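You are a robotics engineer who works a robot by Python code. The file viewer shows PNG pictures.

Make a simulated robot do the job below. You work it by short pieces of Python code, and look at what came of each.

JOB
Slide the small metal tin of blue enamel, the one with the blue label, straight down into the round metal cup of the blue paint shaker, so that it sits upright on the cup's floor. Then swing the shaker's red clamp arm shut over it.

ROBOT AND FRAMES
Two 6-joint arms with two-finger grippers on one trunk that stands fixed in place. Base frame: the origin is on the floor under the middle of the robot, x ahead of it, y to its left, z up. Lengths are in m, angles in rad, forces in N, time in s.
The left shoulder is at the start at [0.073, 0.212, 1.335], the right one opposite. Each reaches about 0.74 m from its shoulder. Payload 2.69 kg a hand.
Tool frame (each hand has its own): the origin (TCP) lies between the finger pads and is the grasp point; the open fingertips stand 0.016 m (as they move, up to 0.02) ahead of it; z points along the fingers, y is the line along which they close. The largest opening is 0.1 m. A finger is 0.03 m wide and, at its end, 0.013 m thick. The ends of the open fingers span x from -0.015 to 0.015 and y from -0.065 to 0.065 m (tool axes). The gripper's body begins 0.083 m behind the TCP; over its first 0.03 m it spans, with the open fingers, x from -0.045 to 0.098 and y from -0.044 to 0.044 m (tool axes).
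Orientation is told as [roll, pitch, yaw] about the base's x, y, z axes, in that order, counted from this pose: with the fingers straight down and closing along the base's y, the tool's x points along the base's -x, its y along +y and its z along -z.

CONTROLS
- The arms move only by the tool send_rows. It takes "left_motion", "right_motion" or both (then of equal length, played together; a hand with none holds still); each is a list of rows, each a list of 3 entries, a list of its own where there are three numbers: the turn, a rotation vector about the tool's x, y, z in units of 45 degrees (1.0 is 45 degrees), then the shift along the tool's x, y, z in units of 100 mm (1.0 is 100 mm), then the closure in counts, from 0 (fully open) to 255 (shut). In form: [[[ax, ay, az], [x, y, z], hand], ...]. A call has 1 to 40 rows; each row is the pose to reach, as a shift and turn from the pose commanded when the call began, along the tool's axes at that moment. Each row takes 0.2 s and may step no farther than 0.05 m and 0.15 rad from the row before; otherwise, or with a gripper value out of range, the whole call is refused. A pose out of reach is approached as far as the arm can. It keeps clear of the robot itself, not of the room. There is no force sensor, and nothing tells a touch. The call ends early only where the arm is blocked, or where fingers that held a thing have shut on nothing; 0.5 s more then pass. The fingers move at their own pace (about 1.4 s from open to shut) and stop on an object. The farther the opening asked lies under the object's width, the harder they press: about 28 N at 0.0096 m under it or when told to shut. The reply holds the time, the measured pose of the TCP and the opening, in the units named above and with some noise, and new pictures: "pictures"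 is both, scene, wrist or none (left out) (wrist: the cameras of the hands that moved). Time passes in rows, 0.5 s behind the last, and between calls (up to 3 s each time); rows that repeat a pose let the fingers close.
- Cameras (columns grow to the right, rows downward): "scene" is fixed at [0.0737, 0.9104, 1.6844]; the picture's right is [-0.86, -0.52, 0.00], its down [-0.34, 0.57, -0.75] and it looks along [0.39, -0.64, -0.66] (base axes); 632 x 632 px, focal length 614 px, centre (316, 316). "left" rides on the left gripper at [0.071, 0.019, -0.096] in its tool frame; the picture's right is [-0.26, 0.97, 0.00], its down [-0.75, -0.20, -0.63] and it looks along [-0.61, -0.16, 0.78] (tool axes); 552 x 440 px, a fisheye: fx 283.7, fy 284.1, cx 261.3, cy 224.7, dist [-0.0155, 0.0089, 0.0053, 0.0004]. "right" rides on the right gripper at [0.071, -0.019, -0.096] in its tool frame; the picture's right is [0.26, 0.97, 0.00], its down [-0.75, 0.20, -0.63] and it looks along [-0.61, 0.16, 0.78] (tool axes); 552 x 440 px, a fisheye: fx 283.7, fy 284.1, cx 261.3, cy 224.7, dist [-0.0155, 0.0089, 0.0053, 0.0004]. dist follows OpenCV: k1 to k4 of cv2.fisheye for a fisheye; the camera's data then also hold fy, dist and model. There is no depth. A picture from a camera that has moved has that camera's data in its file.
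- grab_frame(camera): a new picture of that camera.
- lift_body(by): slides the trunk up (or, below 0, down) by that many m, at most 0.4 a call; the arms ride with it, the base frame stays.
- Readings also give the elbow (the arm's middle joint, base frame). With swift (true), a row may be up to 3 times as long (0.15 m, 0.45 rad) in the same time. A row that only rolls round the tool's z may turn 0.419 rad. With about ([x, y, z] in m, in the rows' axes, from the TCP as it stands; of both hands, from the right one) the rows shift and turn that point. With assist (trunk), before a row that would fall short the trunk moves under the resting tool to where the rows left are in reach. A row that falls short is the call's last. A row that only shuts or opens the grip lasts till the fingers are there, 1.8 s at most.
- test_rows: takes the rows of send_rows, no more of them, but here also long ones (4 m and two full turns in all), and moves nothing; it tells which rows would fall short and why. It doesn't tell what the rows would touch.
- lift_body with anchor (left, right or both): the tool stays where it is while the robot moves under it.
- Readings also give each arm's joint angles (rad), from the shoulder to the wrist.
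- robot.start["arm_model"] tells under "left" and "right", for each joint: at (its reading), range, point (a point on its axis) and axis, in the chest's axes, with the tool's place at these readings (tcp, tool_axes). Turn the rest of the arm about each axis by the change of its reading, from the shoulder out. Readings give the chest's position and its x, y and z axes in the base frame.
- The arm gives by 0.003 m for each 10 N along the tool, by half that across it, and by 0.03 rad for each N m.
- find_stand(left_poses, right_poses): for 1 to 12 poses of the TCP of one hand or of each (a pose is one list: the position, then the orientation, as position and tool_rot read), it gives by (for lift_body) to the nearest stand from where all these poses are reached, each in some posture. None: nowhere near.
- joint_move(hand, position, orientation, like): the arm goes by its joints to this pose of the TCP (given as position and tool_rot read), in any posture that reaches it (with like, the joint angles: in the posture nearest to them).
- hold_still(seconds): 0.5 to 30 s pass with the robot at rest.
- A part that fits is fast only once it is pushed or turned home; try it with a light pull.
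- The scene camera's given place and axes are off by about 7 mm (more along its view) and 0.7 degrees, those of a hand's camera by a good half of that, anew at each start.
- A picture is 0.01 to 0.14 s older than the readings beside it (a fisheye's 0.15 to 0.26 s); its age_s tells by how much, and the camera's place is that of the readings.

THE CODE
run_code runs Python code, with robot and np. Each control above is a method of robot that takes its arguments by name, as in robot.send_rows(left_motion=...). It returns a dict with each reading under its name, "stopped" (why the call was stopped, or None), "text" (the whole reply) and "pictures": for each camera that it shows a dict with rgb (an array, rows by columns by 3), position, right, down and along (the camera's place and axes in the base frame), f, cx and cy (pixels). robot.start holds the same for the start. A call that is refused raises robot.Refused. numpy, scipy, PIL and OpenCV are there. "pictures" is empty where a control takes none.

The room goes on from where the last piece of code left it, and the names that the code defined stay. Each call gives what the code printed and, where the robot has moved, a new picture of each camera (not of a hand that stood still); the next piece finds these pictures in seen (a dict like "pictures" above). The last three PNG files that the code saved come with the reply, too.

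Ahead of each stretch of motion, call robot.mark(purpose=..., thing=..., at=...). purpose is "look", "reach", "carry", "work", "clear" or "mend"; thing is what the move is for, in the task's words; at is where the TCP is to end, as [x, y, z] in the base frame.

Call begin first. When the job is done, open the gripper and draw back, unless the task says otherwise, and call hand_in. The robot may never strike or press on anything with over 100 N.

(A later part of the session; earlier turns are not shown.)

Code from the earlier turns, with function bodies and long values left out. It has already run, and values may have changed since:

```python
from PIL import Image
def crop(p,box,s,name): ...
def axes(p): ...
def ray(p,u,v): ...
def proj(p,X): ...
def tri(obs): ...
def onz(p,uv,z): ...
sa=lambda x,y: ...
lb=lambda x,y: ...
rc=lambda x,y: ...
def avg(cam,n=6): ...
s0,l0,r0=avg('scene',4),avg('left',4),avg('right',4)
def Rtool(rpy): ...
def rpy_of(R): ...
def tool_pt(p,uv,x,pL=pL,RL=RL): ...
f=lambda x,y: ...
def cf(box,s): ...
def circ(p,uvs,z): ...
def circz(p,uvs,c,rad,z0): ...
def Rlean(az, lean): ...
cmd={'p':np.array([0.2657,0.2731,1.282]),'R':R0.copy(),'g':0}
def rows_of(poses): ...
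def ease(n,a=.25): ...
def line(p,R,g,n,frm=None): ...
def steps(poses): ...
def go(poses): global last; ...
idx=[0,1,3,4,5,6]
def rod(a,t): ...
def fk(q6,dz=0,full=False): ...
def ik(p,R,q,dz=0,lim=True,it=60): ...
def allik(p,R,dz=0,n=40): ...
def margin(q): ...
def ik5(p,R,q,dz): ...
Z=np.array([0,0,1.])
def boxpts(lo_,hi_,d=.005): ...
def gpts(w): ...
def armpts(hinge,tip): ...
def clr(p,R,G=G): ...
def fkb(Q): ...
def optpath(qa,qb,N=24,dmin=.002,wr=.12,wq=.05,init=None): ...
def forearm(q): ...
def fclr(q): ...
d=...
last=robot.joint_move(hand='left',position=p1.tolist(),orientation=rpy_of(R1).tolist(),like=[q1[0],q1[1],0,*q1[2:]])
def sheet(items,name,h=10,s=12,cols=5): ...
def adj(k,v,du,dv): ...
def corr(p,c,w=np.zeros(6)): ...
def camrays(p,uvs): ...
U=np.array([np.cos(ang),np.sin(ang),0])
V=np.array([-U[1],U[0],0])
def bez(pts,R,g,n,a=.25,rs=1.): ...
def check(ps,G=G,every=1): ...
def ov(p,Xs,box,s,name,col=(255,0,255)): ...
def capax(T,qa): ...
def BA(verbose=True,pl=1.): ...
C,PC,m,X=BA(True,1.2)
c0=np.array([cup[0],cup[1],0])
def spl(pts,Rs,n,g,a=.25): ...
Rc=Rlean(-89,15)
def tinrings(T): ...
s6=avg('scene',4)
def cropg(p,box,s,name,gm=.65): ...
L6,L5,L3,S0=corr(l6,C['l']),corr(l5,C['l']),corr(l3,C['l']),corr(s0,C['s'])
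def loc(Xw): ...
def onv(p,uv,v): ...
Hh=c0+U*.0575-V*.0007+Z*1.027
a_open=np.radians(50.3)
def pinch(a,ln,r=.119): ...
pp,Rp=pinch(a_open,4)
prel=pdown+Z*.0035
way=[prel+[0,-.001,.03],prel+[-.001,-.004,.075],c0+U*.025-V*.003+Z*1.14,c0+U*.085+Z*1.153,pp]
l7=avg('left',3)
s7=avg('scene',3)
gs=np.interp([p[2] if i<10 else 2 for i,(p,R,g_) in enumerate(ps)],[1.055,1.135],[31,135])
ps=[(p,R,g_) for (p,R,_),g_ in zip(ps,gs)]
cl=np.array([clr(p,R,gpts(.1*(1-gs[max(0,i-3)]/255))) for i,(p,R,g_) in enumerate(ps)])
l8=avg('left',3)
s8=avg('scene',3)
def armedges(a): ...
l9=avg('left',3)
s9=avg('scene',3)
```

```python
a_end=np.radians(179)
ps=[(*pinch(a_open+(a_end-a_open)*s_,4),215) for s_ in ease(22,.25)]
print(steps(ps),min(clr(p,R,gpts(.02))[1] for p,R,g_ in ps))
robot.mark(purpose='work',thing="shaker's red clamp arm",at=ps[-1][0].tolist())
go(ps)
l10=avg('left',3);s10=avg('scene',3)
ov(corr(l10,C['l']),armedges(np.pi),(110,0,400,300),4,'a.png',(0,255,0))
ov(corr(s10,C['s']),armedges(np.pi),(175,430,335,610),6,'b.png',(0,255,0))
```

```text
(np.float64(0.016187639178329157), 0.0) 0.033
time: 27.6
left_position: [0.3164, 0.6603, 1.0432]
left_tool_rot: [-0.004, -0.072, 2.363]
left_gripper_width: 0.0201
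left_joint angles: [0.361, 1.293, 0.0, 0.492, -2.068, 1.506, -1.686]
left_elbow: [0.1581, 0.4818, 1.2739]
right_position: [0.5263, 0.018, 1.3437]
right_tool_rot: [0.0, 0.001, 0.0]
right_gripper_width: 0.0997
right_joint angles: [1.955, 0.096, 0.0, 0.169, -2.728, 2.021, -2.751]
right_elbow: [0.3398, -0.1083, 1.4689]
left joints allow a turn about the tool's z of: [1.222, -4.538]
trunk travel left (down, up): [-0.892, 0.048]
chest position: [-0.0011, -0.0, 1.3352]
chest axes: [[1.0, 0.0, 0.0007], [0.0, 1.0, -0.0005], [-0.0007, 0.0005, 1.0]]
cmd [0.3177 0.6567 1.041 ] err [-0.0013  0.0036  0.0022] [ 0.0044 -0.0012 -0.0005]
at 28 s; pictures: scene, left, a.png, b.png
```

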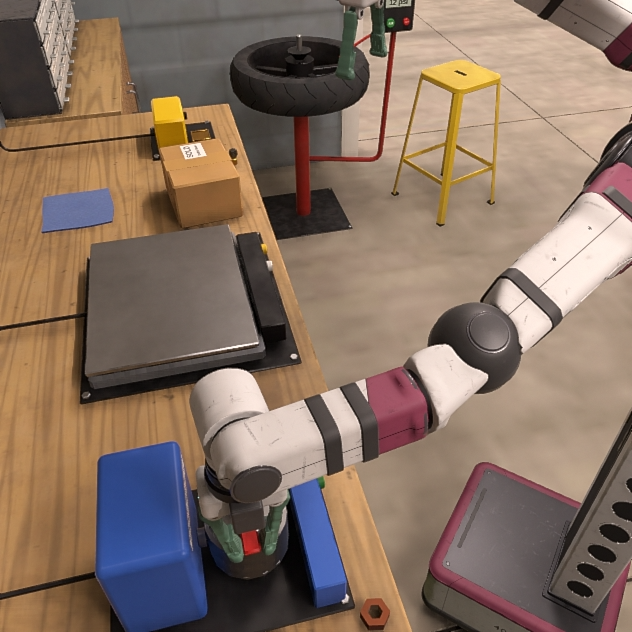

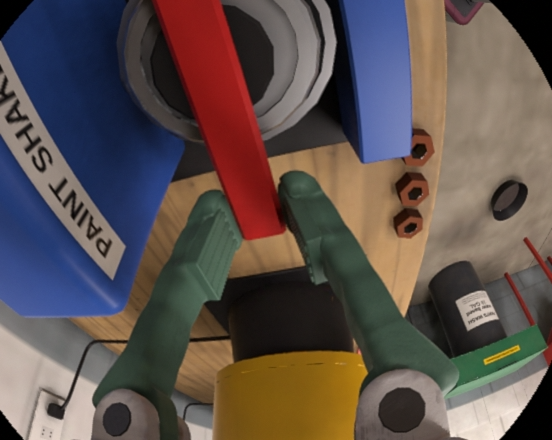

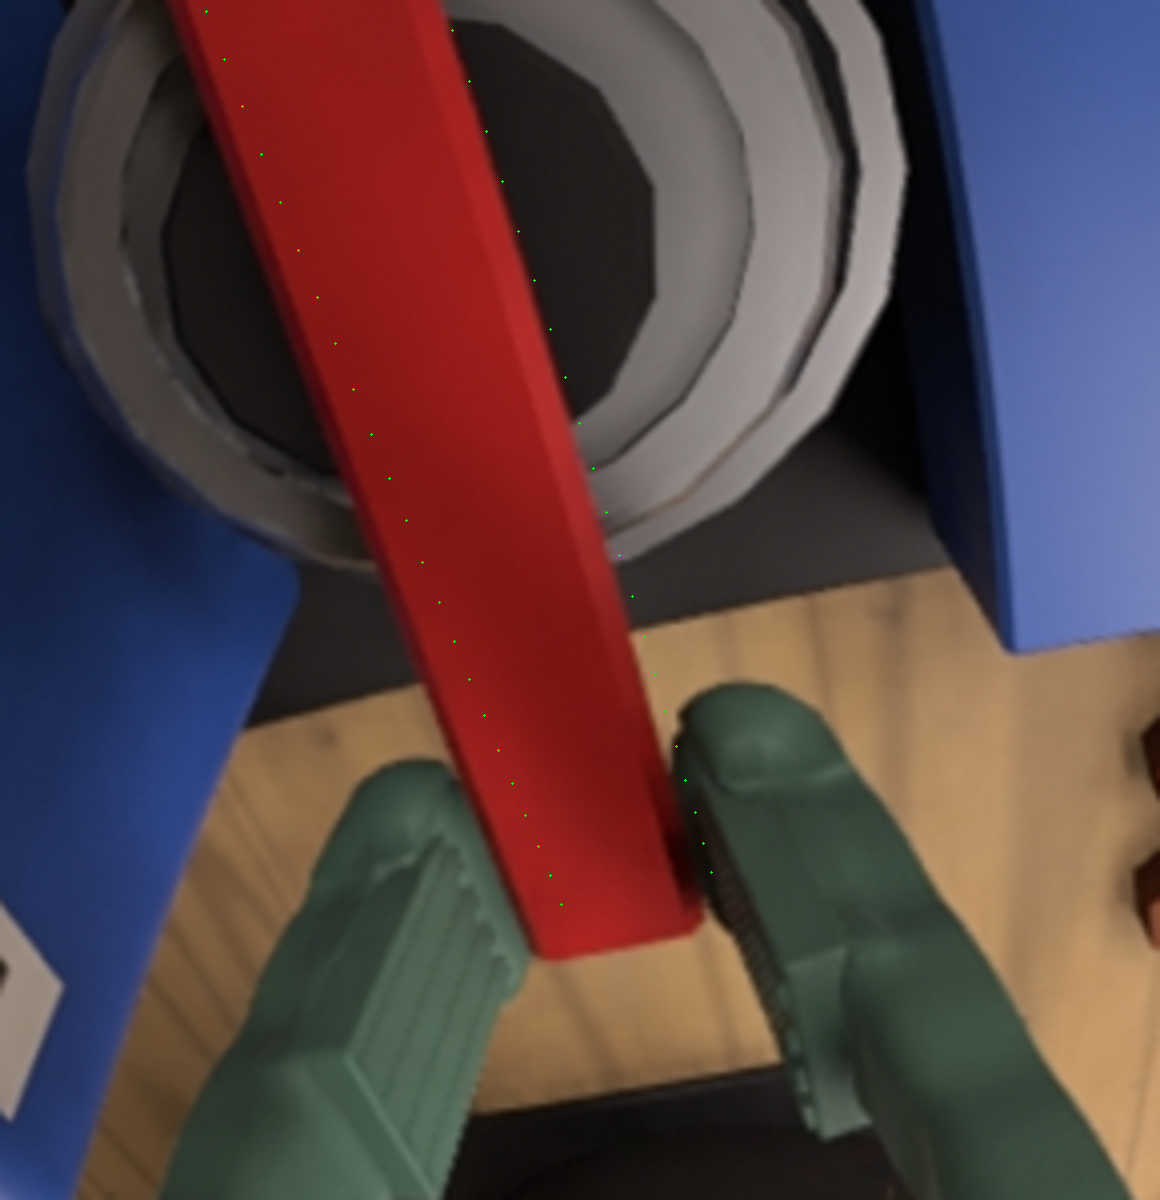

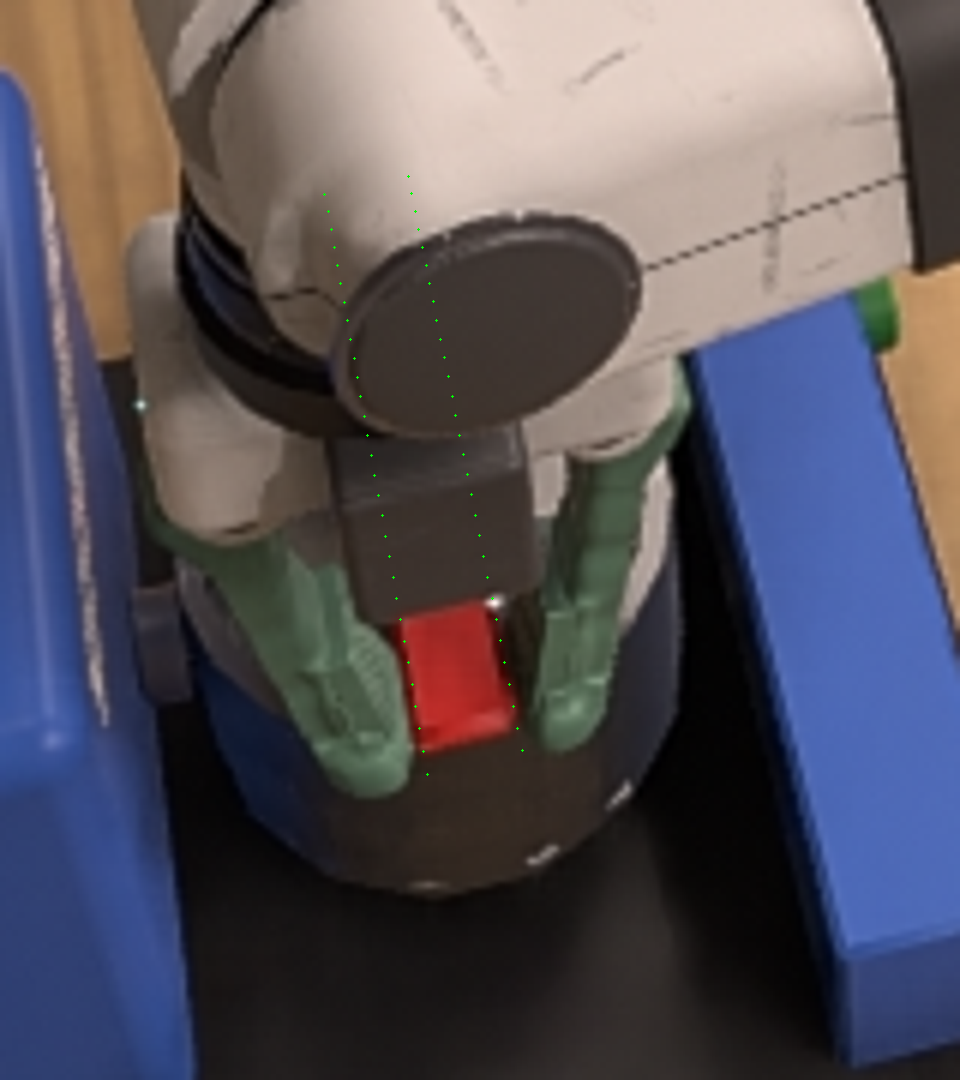

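```python
b1=cf((110,0),4);b2=cf((175,430),6);L10=corr(l10,C['l'])
for n,o in {'tip top mid':[(L10,b1(620,947)),(S0,b2(462,722))],'corner+v':[(L10,b1(552,958)),(S0,b2(420,730))],'corner-v':[(L10,b1(688,932)),(S0,b2(505,708))]}.items():
    Y,e=tri(o);print(n,loc(Y),e)
Y,e=tri([(corr(l8,C['l']),cf((150,40),4)(578,807)),(S0,cf((160,290),4)(338,853)),(corr(l7,C['l']),(258.5,228))]);print('dot',loc(Y),e)
for z in (1.024,1.028,1.032):
    c,e=circ(L10,[b1(*q) for q in [(500,20),(603,88),(655,185),(657,292),(615,388),(320,472),(225,420),(175,340),(160,245),(195,140)]],z);print(z,loc(np.r_[c[:2],z]),c[2],e)
print('pad radius',167/10*np.dot(c0+U*.0872+Z*1.0783-S0['position'],S0['along'])/613.8)
print(loc(np.array(last['left_position'])))
```

```text
tip top mid [-0.0731  0.0006  1.0385] [array([ 0.4, -0.1]), array([-0.2,  0. ])]
corner+v [-0.0727  0.0083  1.0385] [array([ 0.1, -0. ]), array([-0., -0.])]
corner-v [-0.0726 -0.0073  1.0388] [array([ 1.2, -0.2]), array([-0.5,  0.1])]
dot [ 0.0008 -0.0016  1.0155] [array([0.4, 0.8]), array([0.3, 0.5]), array([-3.1, -0.7])]
1.024 [-0.0019  0.0007  1.024 ] 0.022329330050749257 0.0003065816237175679
1.028 [-0.0013 -0.0001  1.028 ] 0.02143572169037343 0.00029431238404534546
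1.032 [-0.0008 -0.0009  1.032 ] 0.02054211332999684 0.0002820431443731143
pad radius 0.021100512046087424
[-0.0641  0.0009  1.0432]
at 28 s; pictures: none, as the robot has not moved
```

```python
pe=c0-U*.0642+V*.0004+Z*1.0315
robot.mark(purpose='work',thing="shaker's red clamp arm",at=pe.tolist())
go(line(pe,Rp,215,4))
l11=avg('left',3);s11=avg('scene',3)
print(loc(np.array(last['left_position'])))
ov(corr(l11,C['l']),armedges(np.pi),(110,0,400,300),4,'a.png',(0,255,0))
ov(corr(s11,C['s']),armedges(np.pi),(175,430,335,610),6,'b.png',(0,255,0))
```

```text
time: 28.7
left_position: [0.3166, 0.6602, 1.0366]
left_tool_rot: [-0.006, -0.069, 2.361]
left_gripper_width: 0.0201
left_joint angles: [0.38, 1.276, 0.0, 0.443, -2.084, 1.482, -1.716]
left_elbow: [0.1637, 0.4776, 1.2762]
right_position: [0.5269, 0.016, 1.3441]
right_tool_rot: [0.002, -0.001, 0.0]
right_gripper_width: 0.0997
right_joint angles: [1.963, 0.096, 0.0, 0.15, -2.728, 2.011, -2.754]
right_elbow: [0.3349, -0.1119, 1.4704]
left joints allow a turn about the tool's z of: [1.222, -4.712]
trunk travel left (down, up): [-0.892, 0.048]
chest position: [-0.0005, -0.0006, 1.3348]
chest axes: [[1.0, -0.0007, 0.0006], [0.0007, 1.0, 0.0012], [-0.0006, -0.0012, 1.0]]
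cmd [0.316  0.66   1.0315] err [0.0006 0.0002 0.0051] [ 0.0037 -0.0048 -0.0026]
[-0.0639  0.001   1.0366]
at 29 s; pictures: scene, left, a.png, b.png
```

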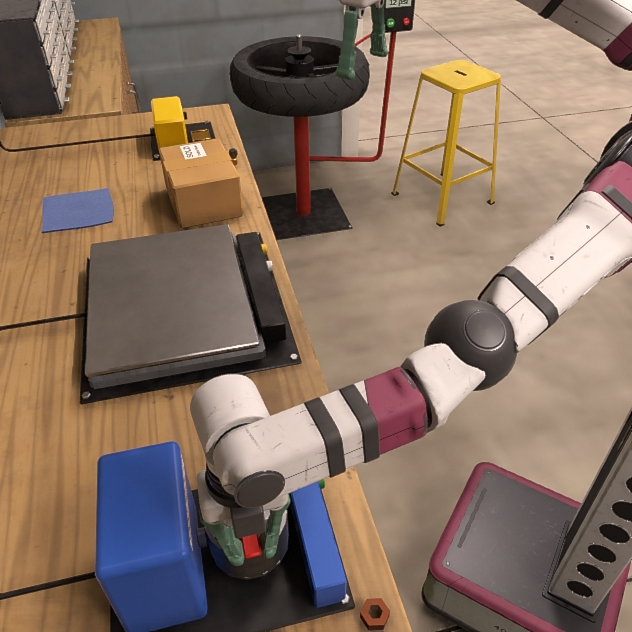

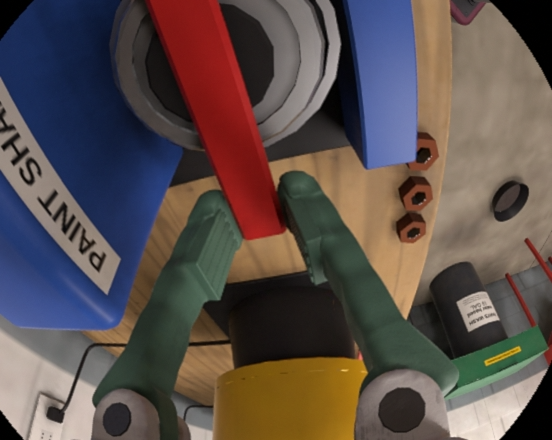

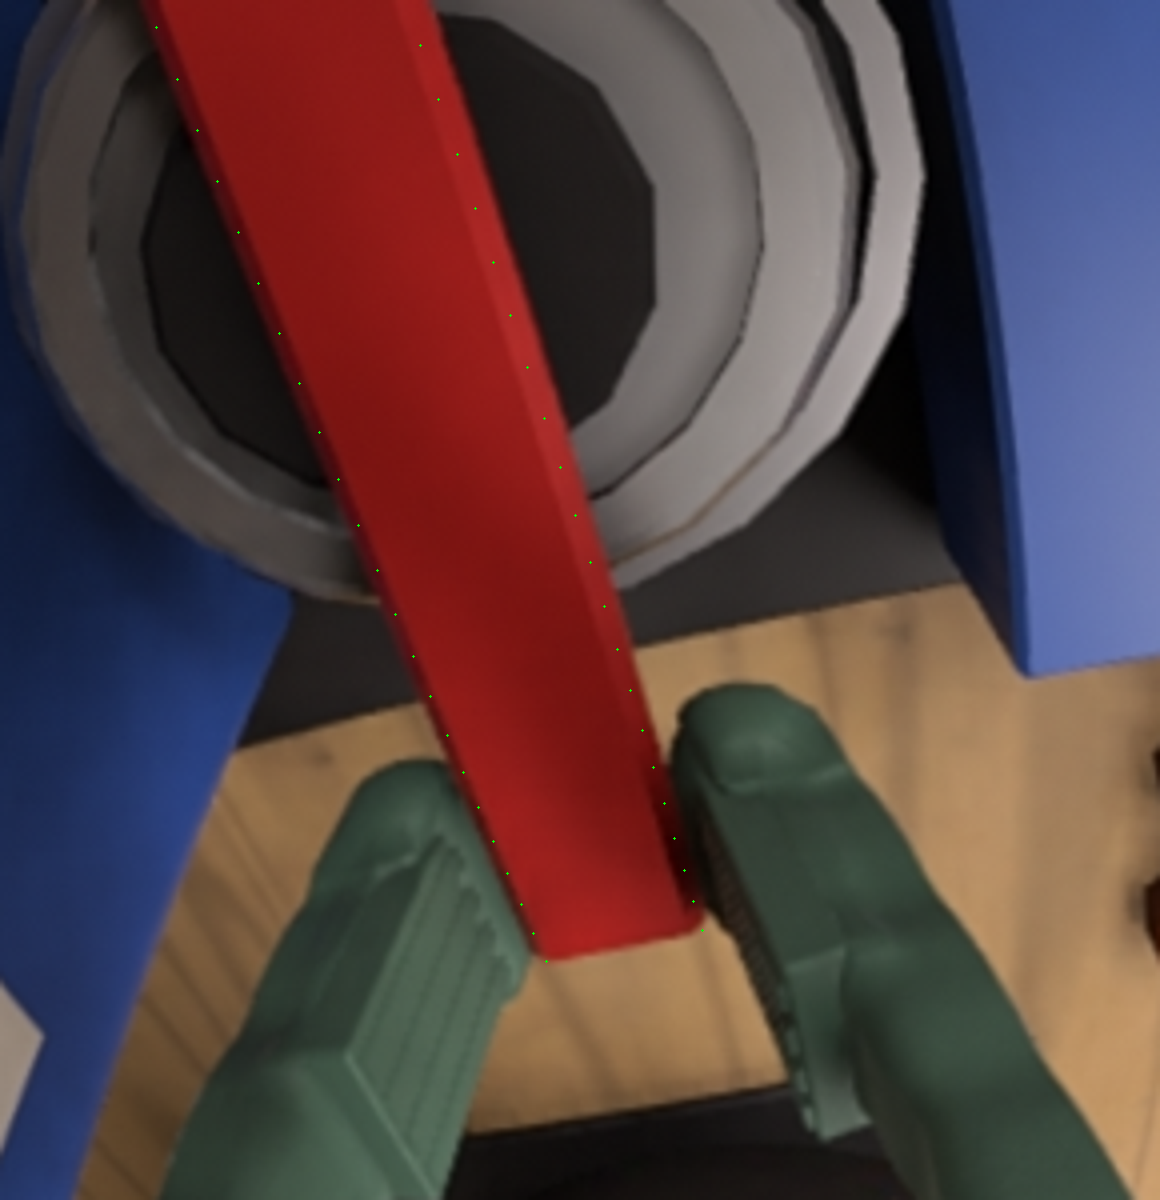

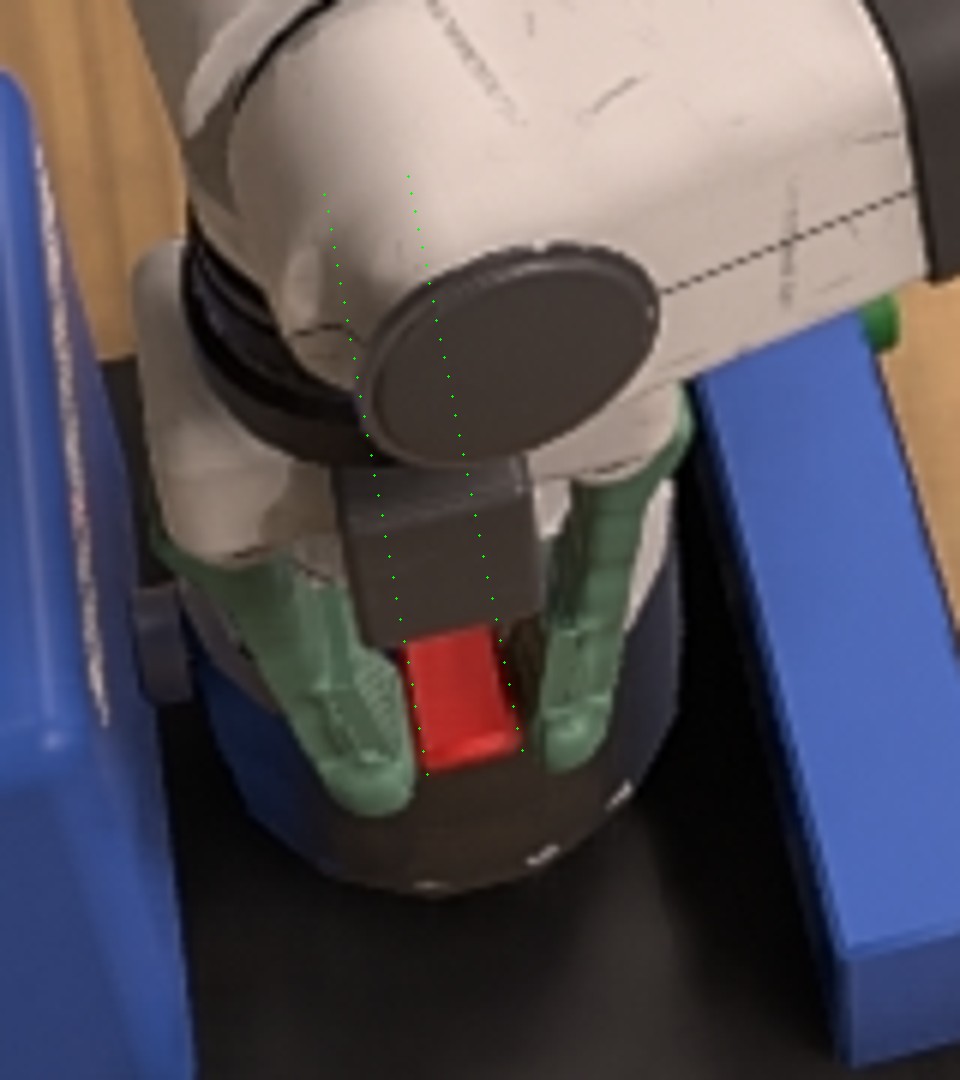

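```python
pr=pe+Z*.004;pfin=np.array([.275,.545,1.155])
sv=dict(cmd);cmd['p']=pr;cmd['g']=150
ps=bez([pr+Z*.085,pfin],Rp,150,11,a=.3)
gs=np.interp([p[2] for p,R,g_ in ps],[1.06,1.135],[150,0]);ps=[(p,R,g_) for (p,R,_),g_ in zip(ps,gs)]
cmd.update(sv)
ps=[(pr,Rp,215),(pr,Rp,150)]+ps
ch=min(clr(p,R,gpts(.1*(1-g_/255)))[1] for p,R,g_ in ps);t_=robot.test_rows(left_motion=rows_of(ps))['text'];print(steps(ps),ch,t_)
assert ch>.012 and 'every row' in t_
robot.mark(purpose='clear',thing="shaker's red clamp arm",at=pfin.tolist())
go(ps)
l12=avg('left',3);s12=avg('scene',4)
ov(corr(s12,C['s']),armedges(np.pi),(175,430,355,610),6,'a.png',(0,255,0))
d=np.abs(s12['rgb'].astype(int)-s0['rgb']).clip(0,85)*3
Image.fromarray(d.astype(np.uint8)).save('b.png')
```

```text
(np.float64(0.02398219551366182), 1.249163644316259e-16) 0.025 left hand would fall short: row 10, 11, 12, 13 (row 10: the arm can't take that pose from this posture; short by 0.011 m and 0.0 rad; the last pose is in reach with the trunk moved by -0.25 m; with assist the robot looks for a place from which the rows are in reach)
Traceback (most recent call last):
  File "code42", line 9, in <module>
    assert ch>.012 and 'every row' in t_
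           ^^^^^^^^^^^^^^^^^^^^^^^^^^^^^
AssertionError
at 29 s; pictures: scene
```

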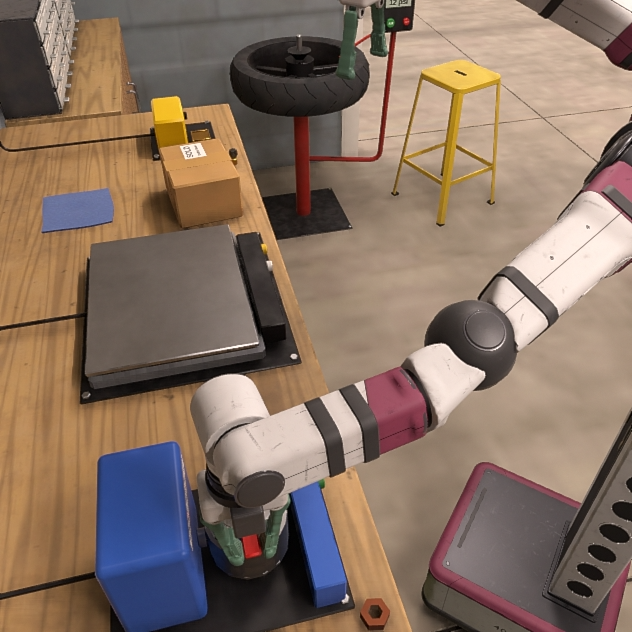

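```python
for pfin in (np.array([.34,.535,1.16]),np.array([.36,.53,1.16]),np.array([.38,.52,1.16])):
    sv=dict(cmd);cmd['p']=pr;cmd['g']=150
    ps=bez([pr+Z*.10,pfin],Rp,150,12,a=.3)
    gs=np.interp([p[2] for p,R,g_ in ps],[1.06,1.14],[150,0]);ps=[(p,R,g_) for (p,R,_),g_ in zip(ps,gs)]
    cmd.update(sv)
    ps=[(pr,Rp,215),(pr,Rp,150)]+ps
    ch=min(clr(p,R,gpts(.1*(1-g_/255)))[1] for p,R,g_ in ps);t_=robot.test_rows(left_motion=rows_of(ps))['text']
    q=np.array(last['left_joint angles'])[idx];Qs=[]
    for p,R,g_ in ps: q,e=ik5(p,R,q,0);Qs.append(q)
    dt=fkb(np.array(Qs))[2];print(pfin,steps(ps),ch,t_,dt.max(),min(margin(q) for q in Qs))
    ok=ch>.012 and 'every row' in t_ and dt.max()<-.002
    if ok:break
assert ok
robot.mark(purpose='clear',thing="shaker's red clamp arm",at=pfin.tolist())
go(ps)
l12=avg('left',3);s12=avg('scene',4)
ov(corr(s12,C['s']),armedges(np.pi),(175,430,355,610),6,'a.png',(0,255,0))
d=np.abs(s12['rgb'].astype(int)-s0['rgb']).clip(0,85)*3
Image.fromarray(d.astype(np.uint8)).save('b.png')
```

```text
[0.34  0.535 1.16 ] (np.float64(0.02330877163081478), 1.249163644316259e-16) 0.025 every row is in reach -0.009959097715463106 0.24761299938677817
time: 32.3
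left_position: [0.3403, 0.5365, 1.1591]
left_tool_rot: [0.002, -0.071, 2.365]
left_gripper_width: 0.0999
left_joint angles: [0.178, 1.541, 0.0, 1.278, -1.703, 1.765, -1.033]
left_elbow: [0.1147, 0.5011, 1.3329]
right_position: [0.5274, 0.0174, 1.3423]
right_tool_rot: [0.0, 0.001, 0.0]
right_gripper_width: 0.0997
right_joint angles: [1.963, 0.096, 0.0, 0.152, -2.728, 2.014, -2.754]
right_elbow: [0.3349, -0.1119, 1.4704]
left joints allow a turn about the tool's z of: [1.92, -4.014]
trunk travel left (down, up): [-0.892, 0.048]
chest position: [0.0004, -0.0001, 1.3344]
chest axes: [[1.0, 0.0, -0.0002], [0.0, 1.0, -0.0003], [0.0002, 0.0003, 1.0]]
cmd [0.34  0.535 1.16 ] err [ 0.0003  0.0015 -0.0009] [-0.0006  0.0022  0.002 ]
at 32 s; pictures: scene, left, a.png, b.png
```

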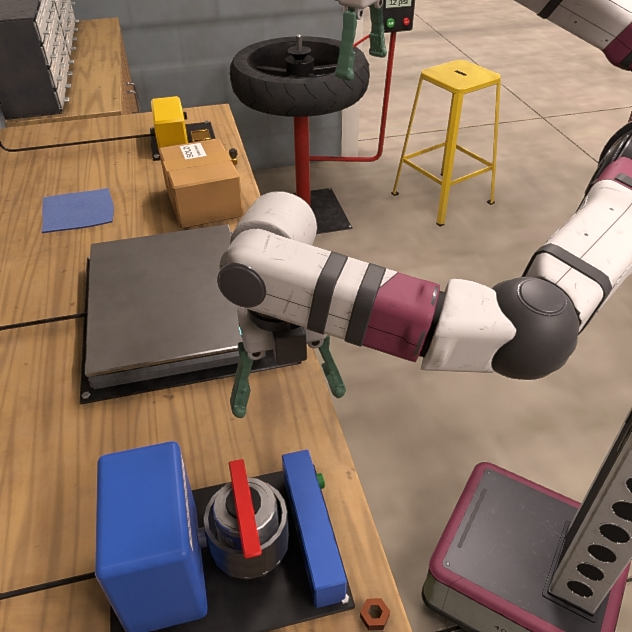

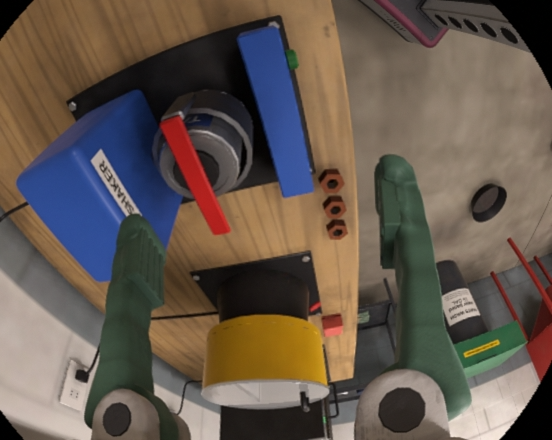

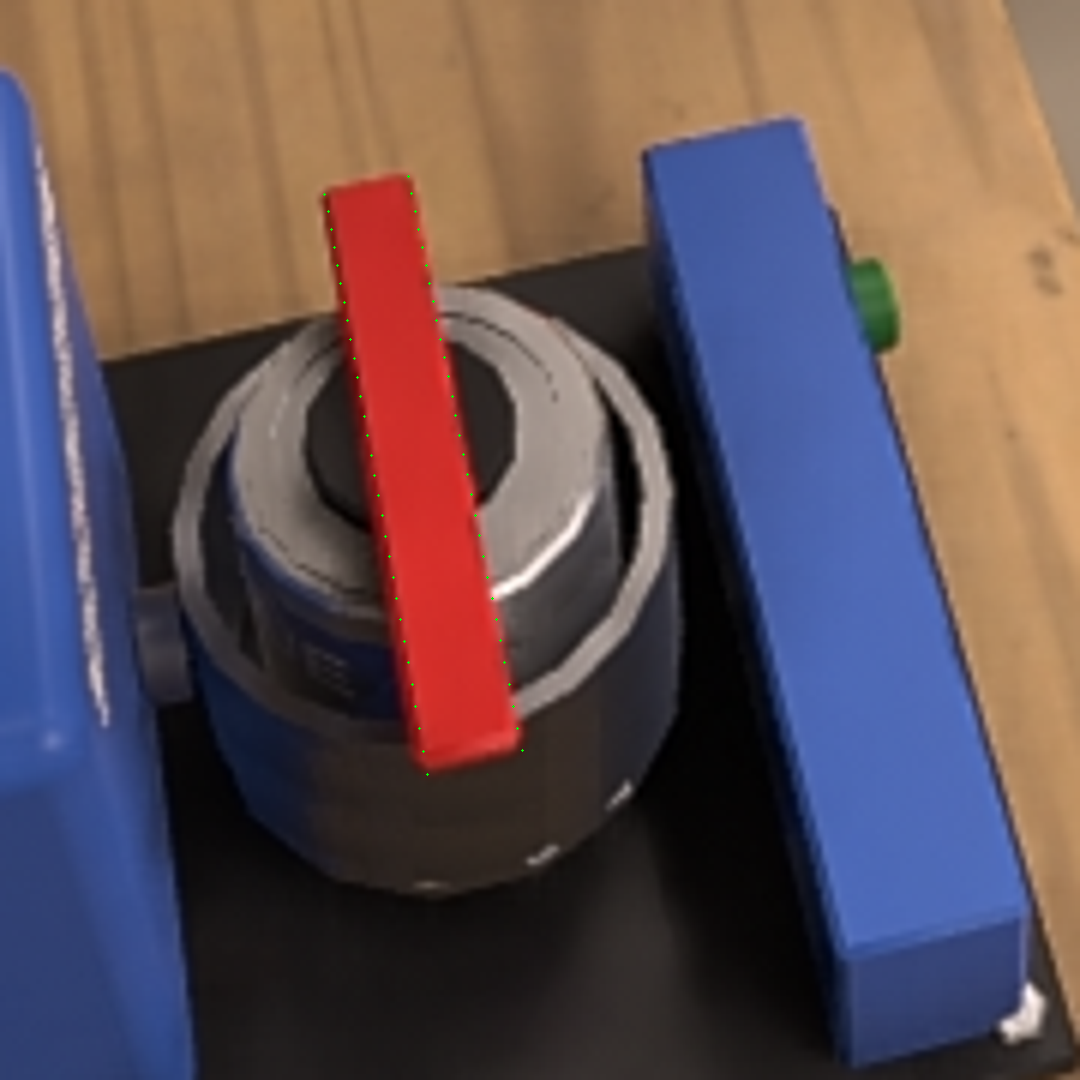

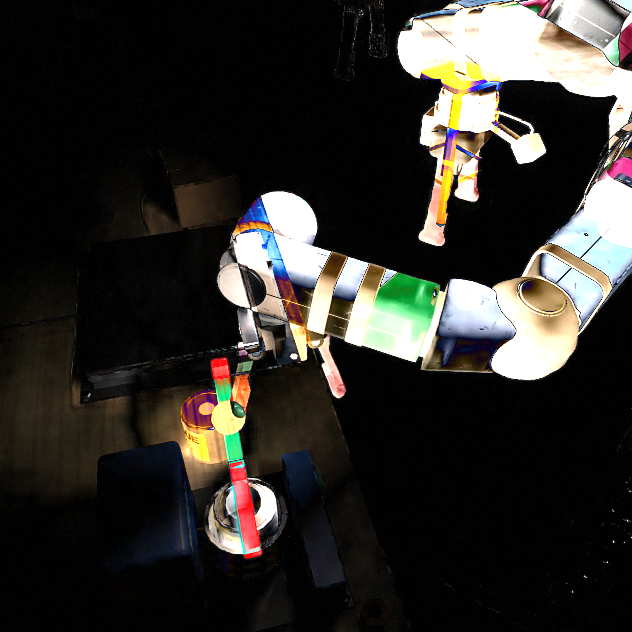

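Request:
hand_in()

```text
Handed in.
```

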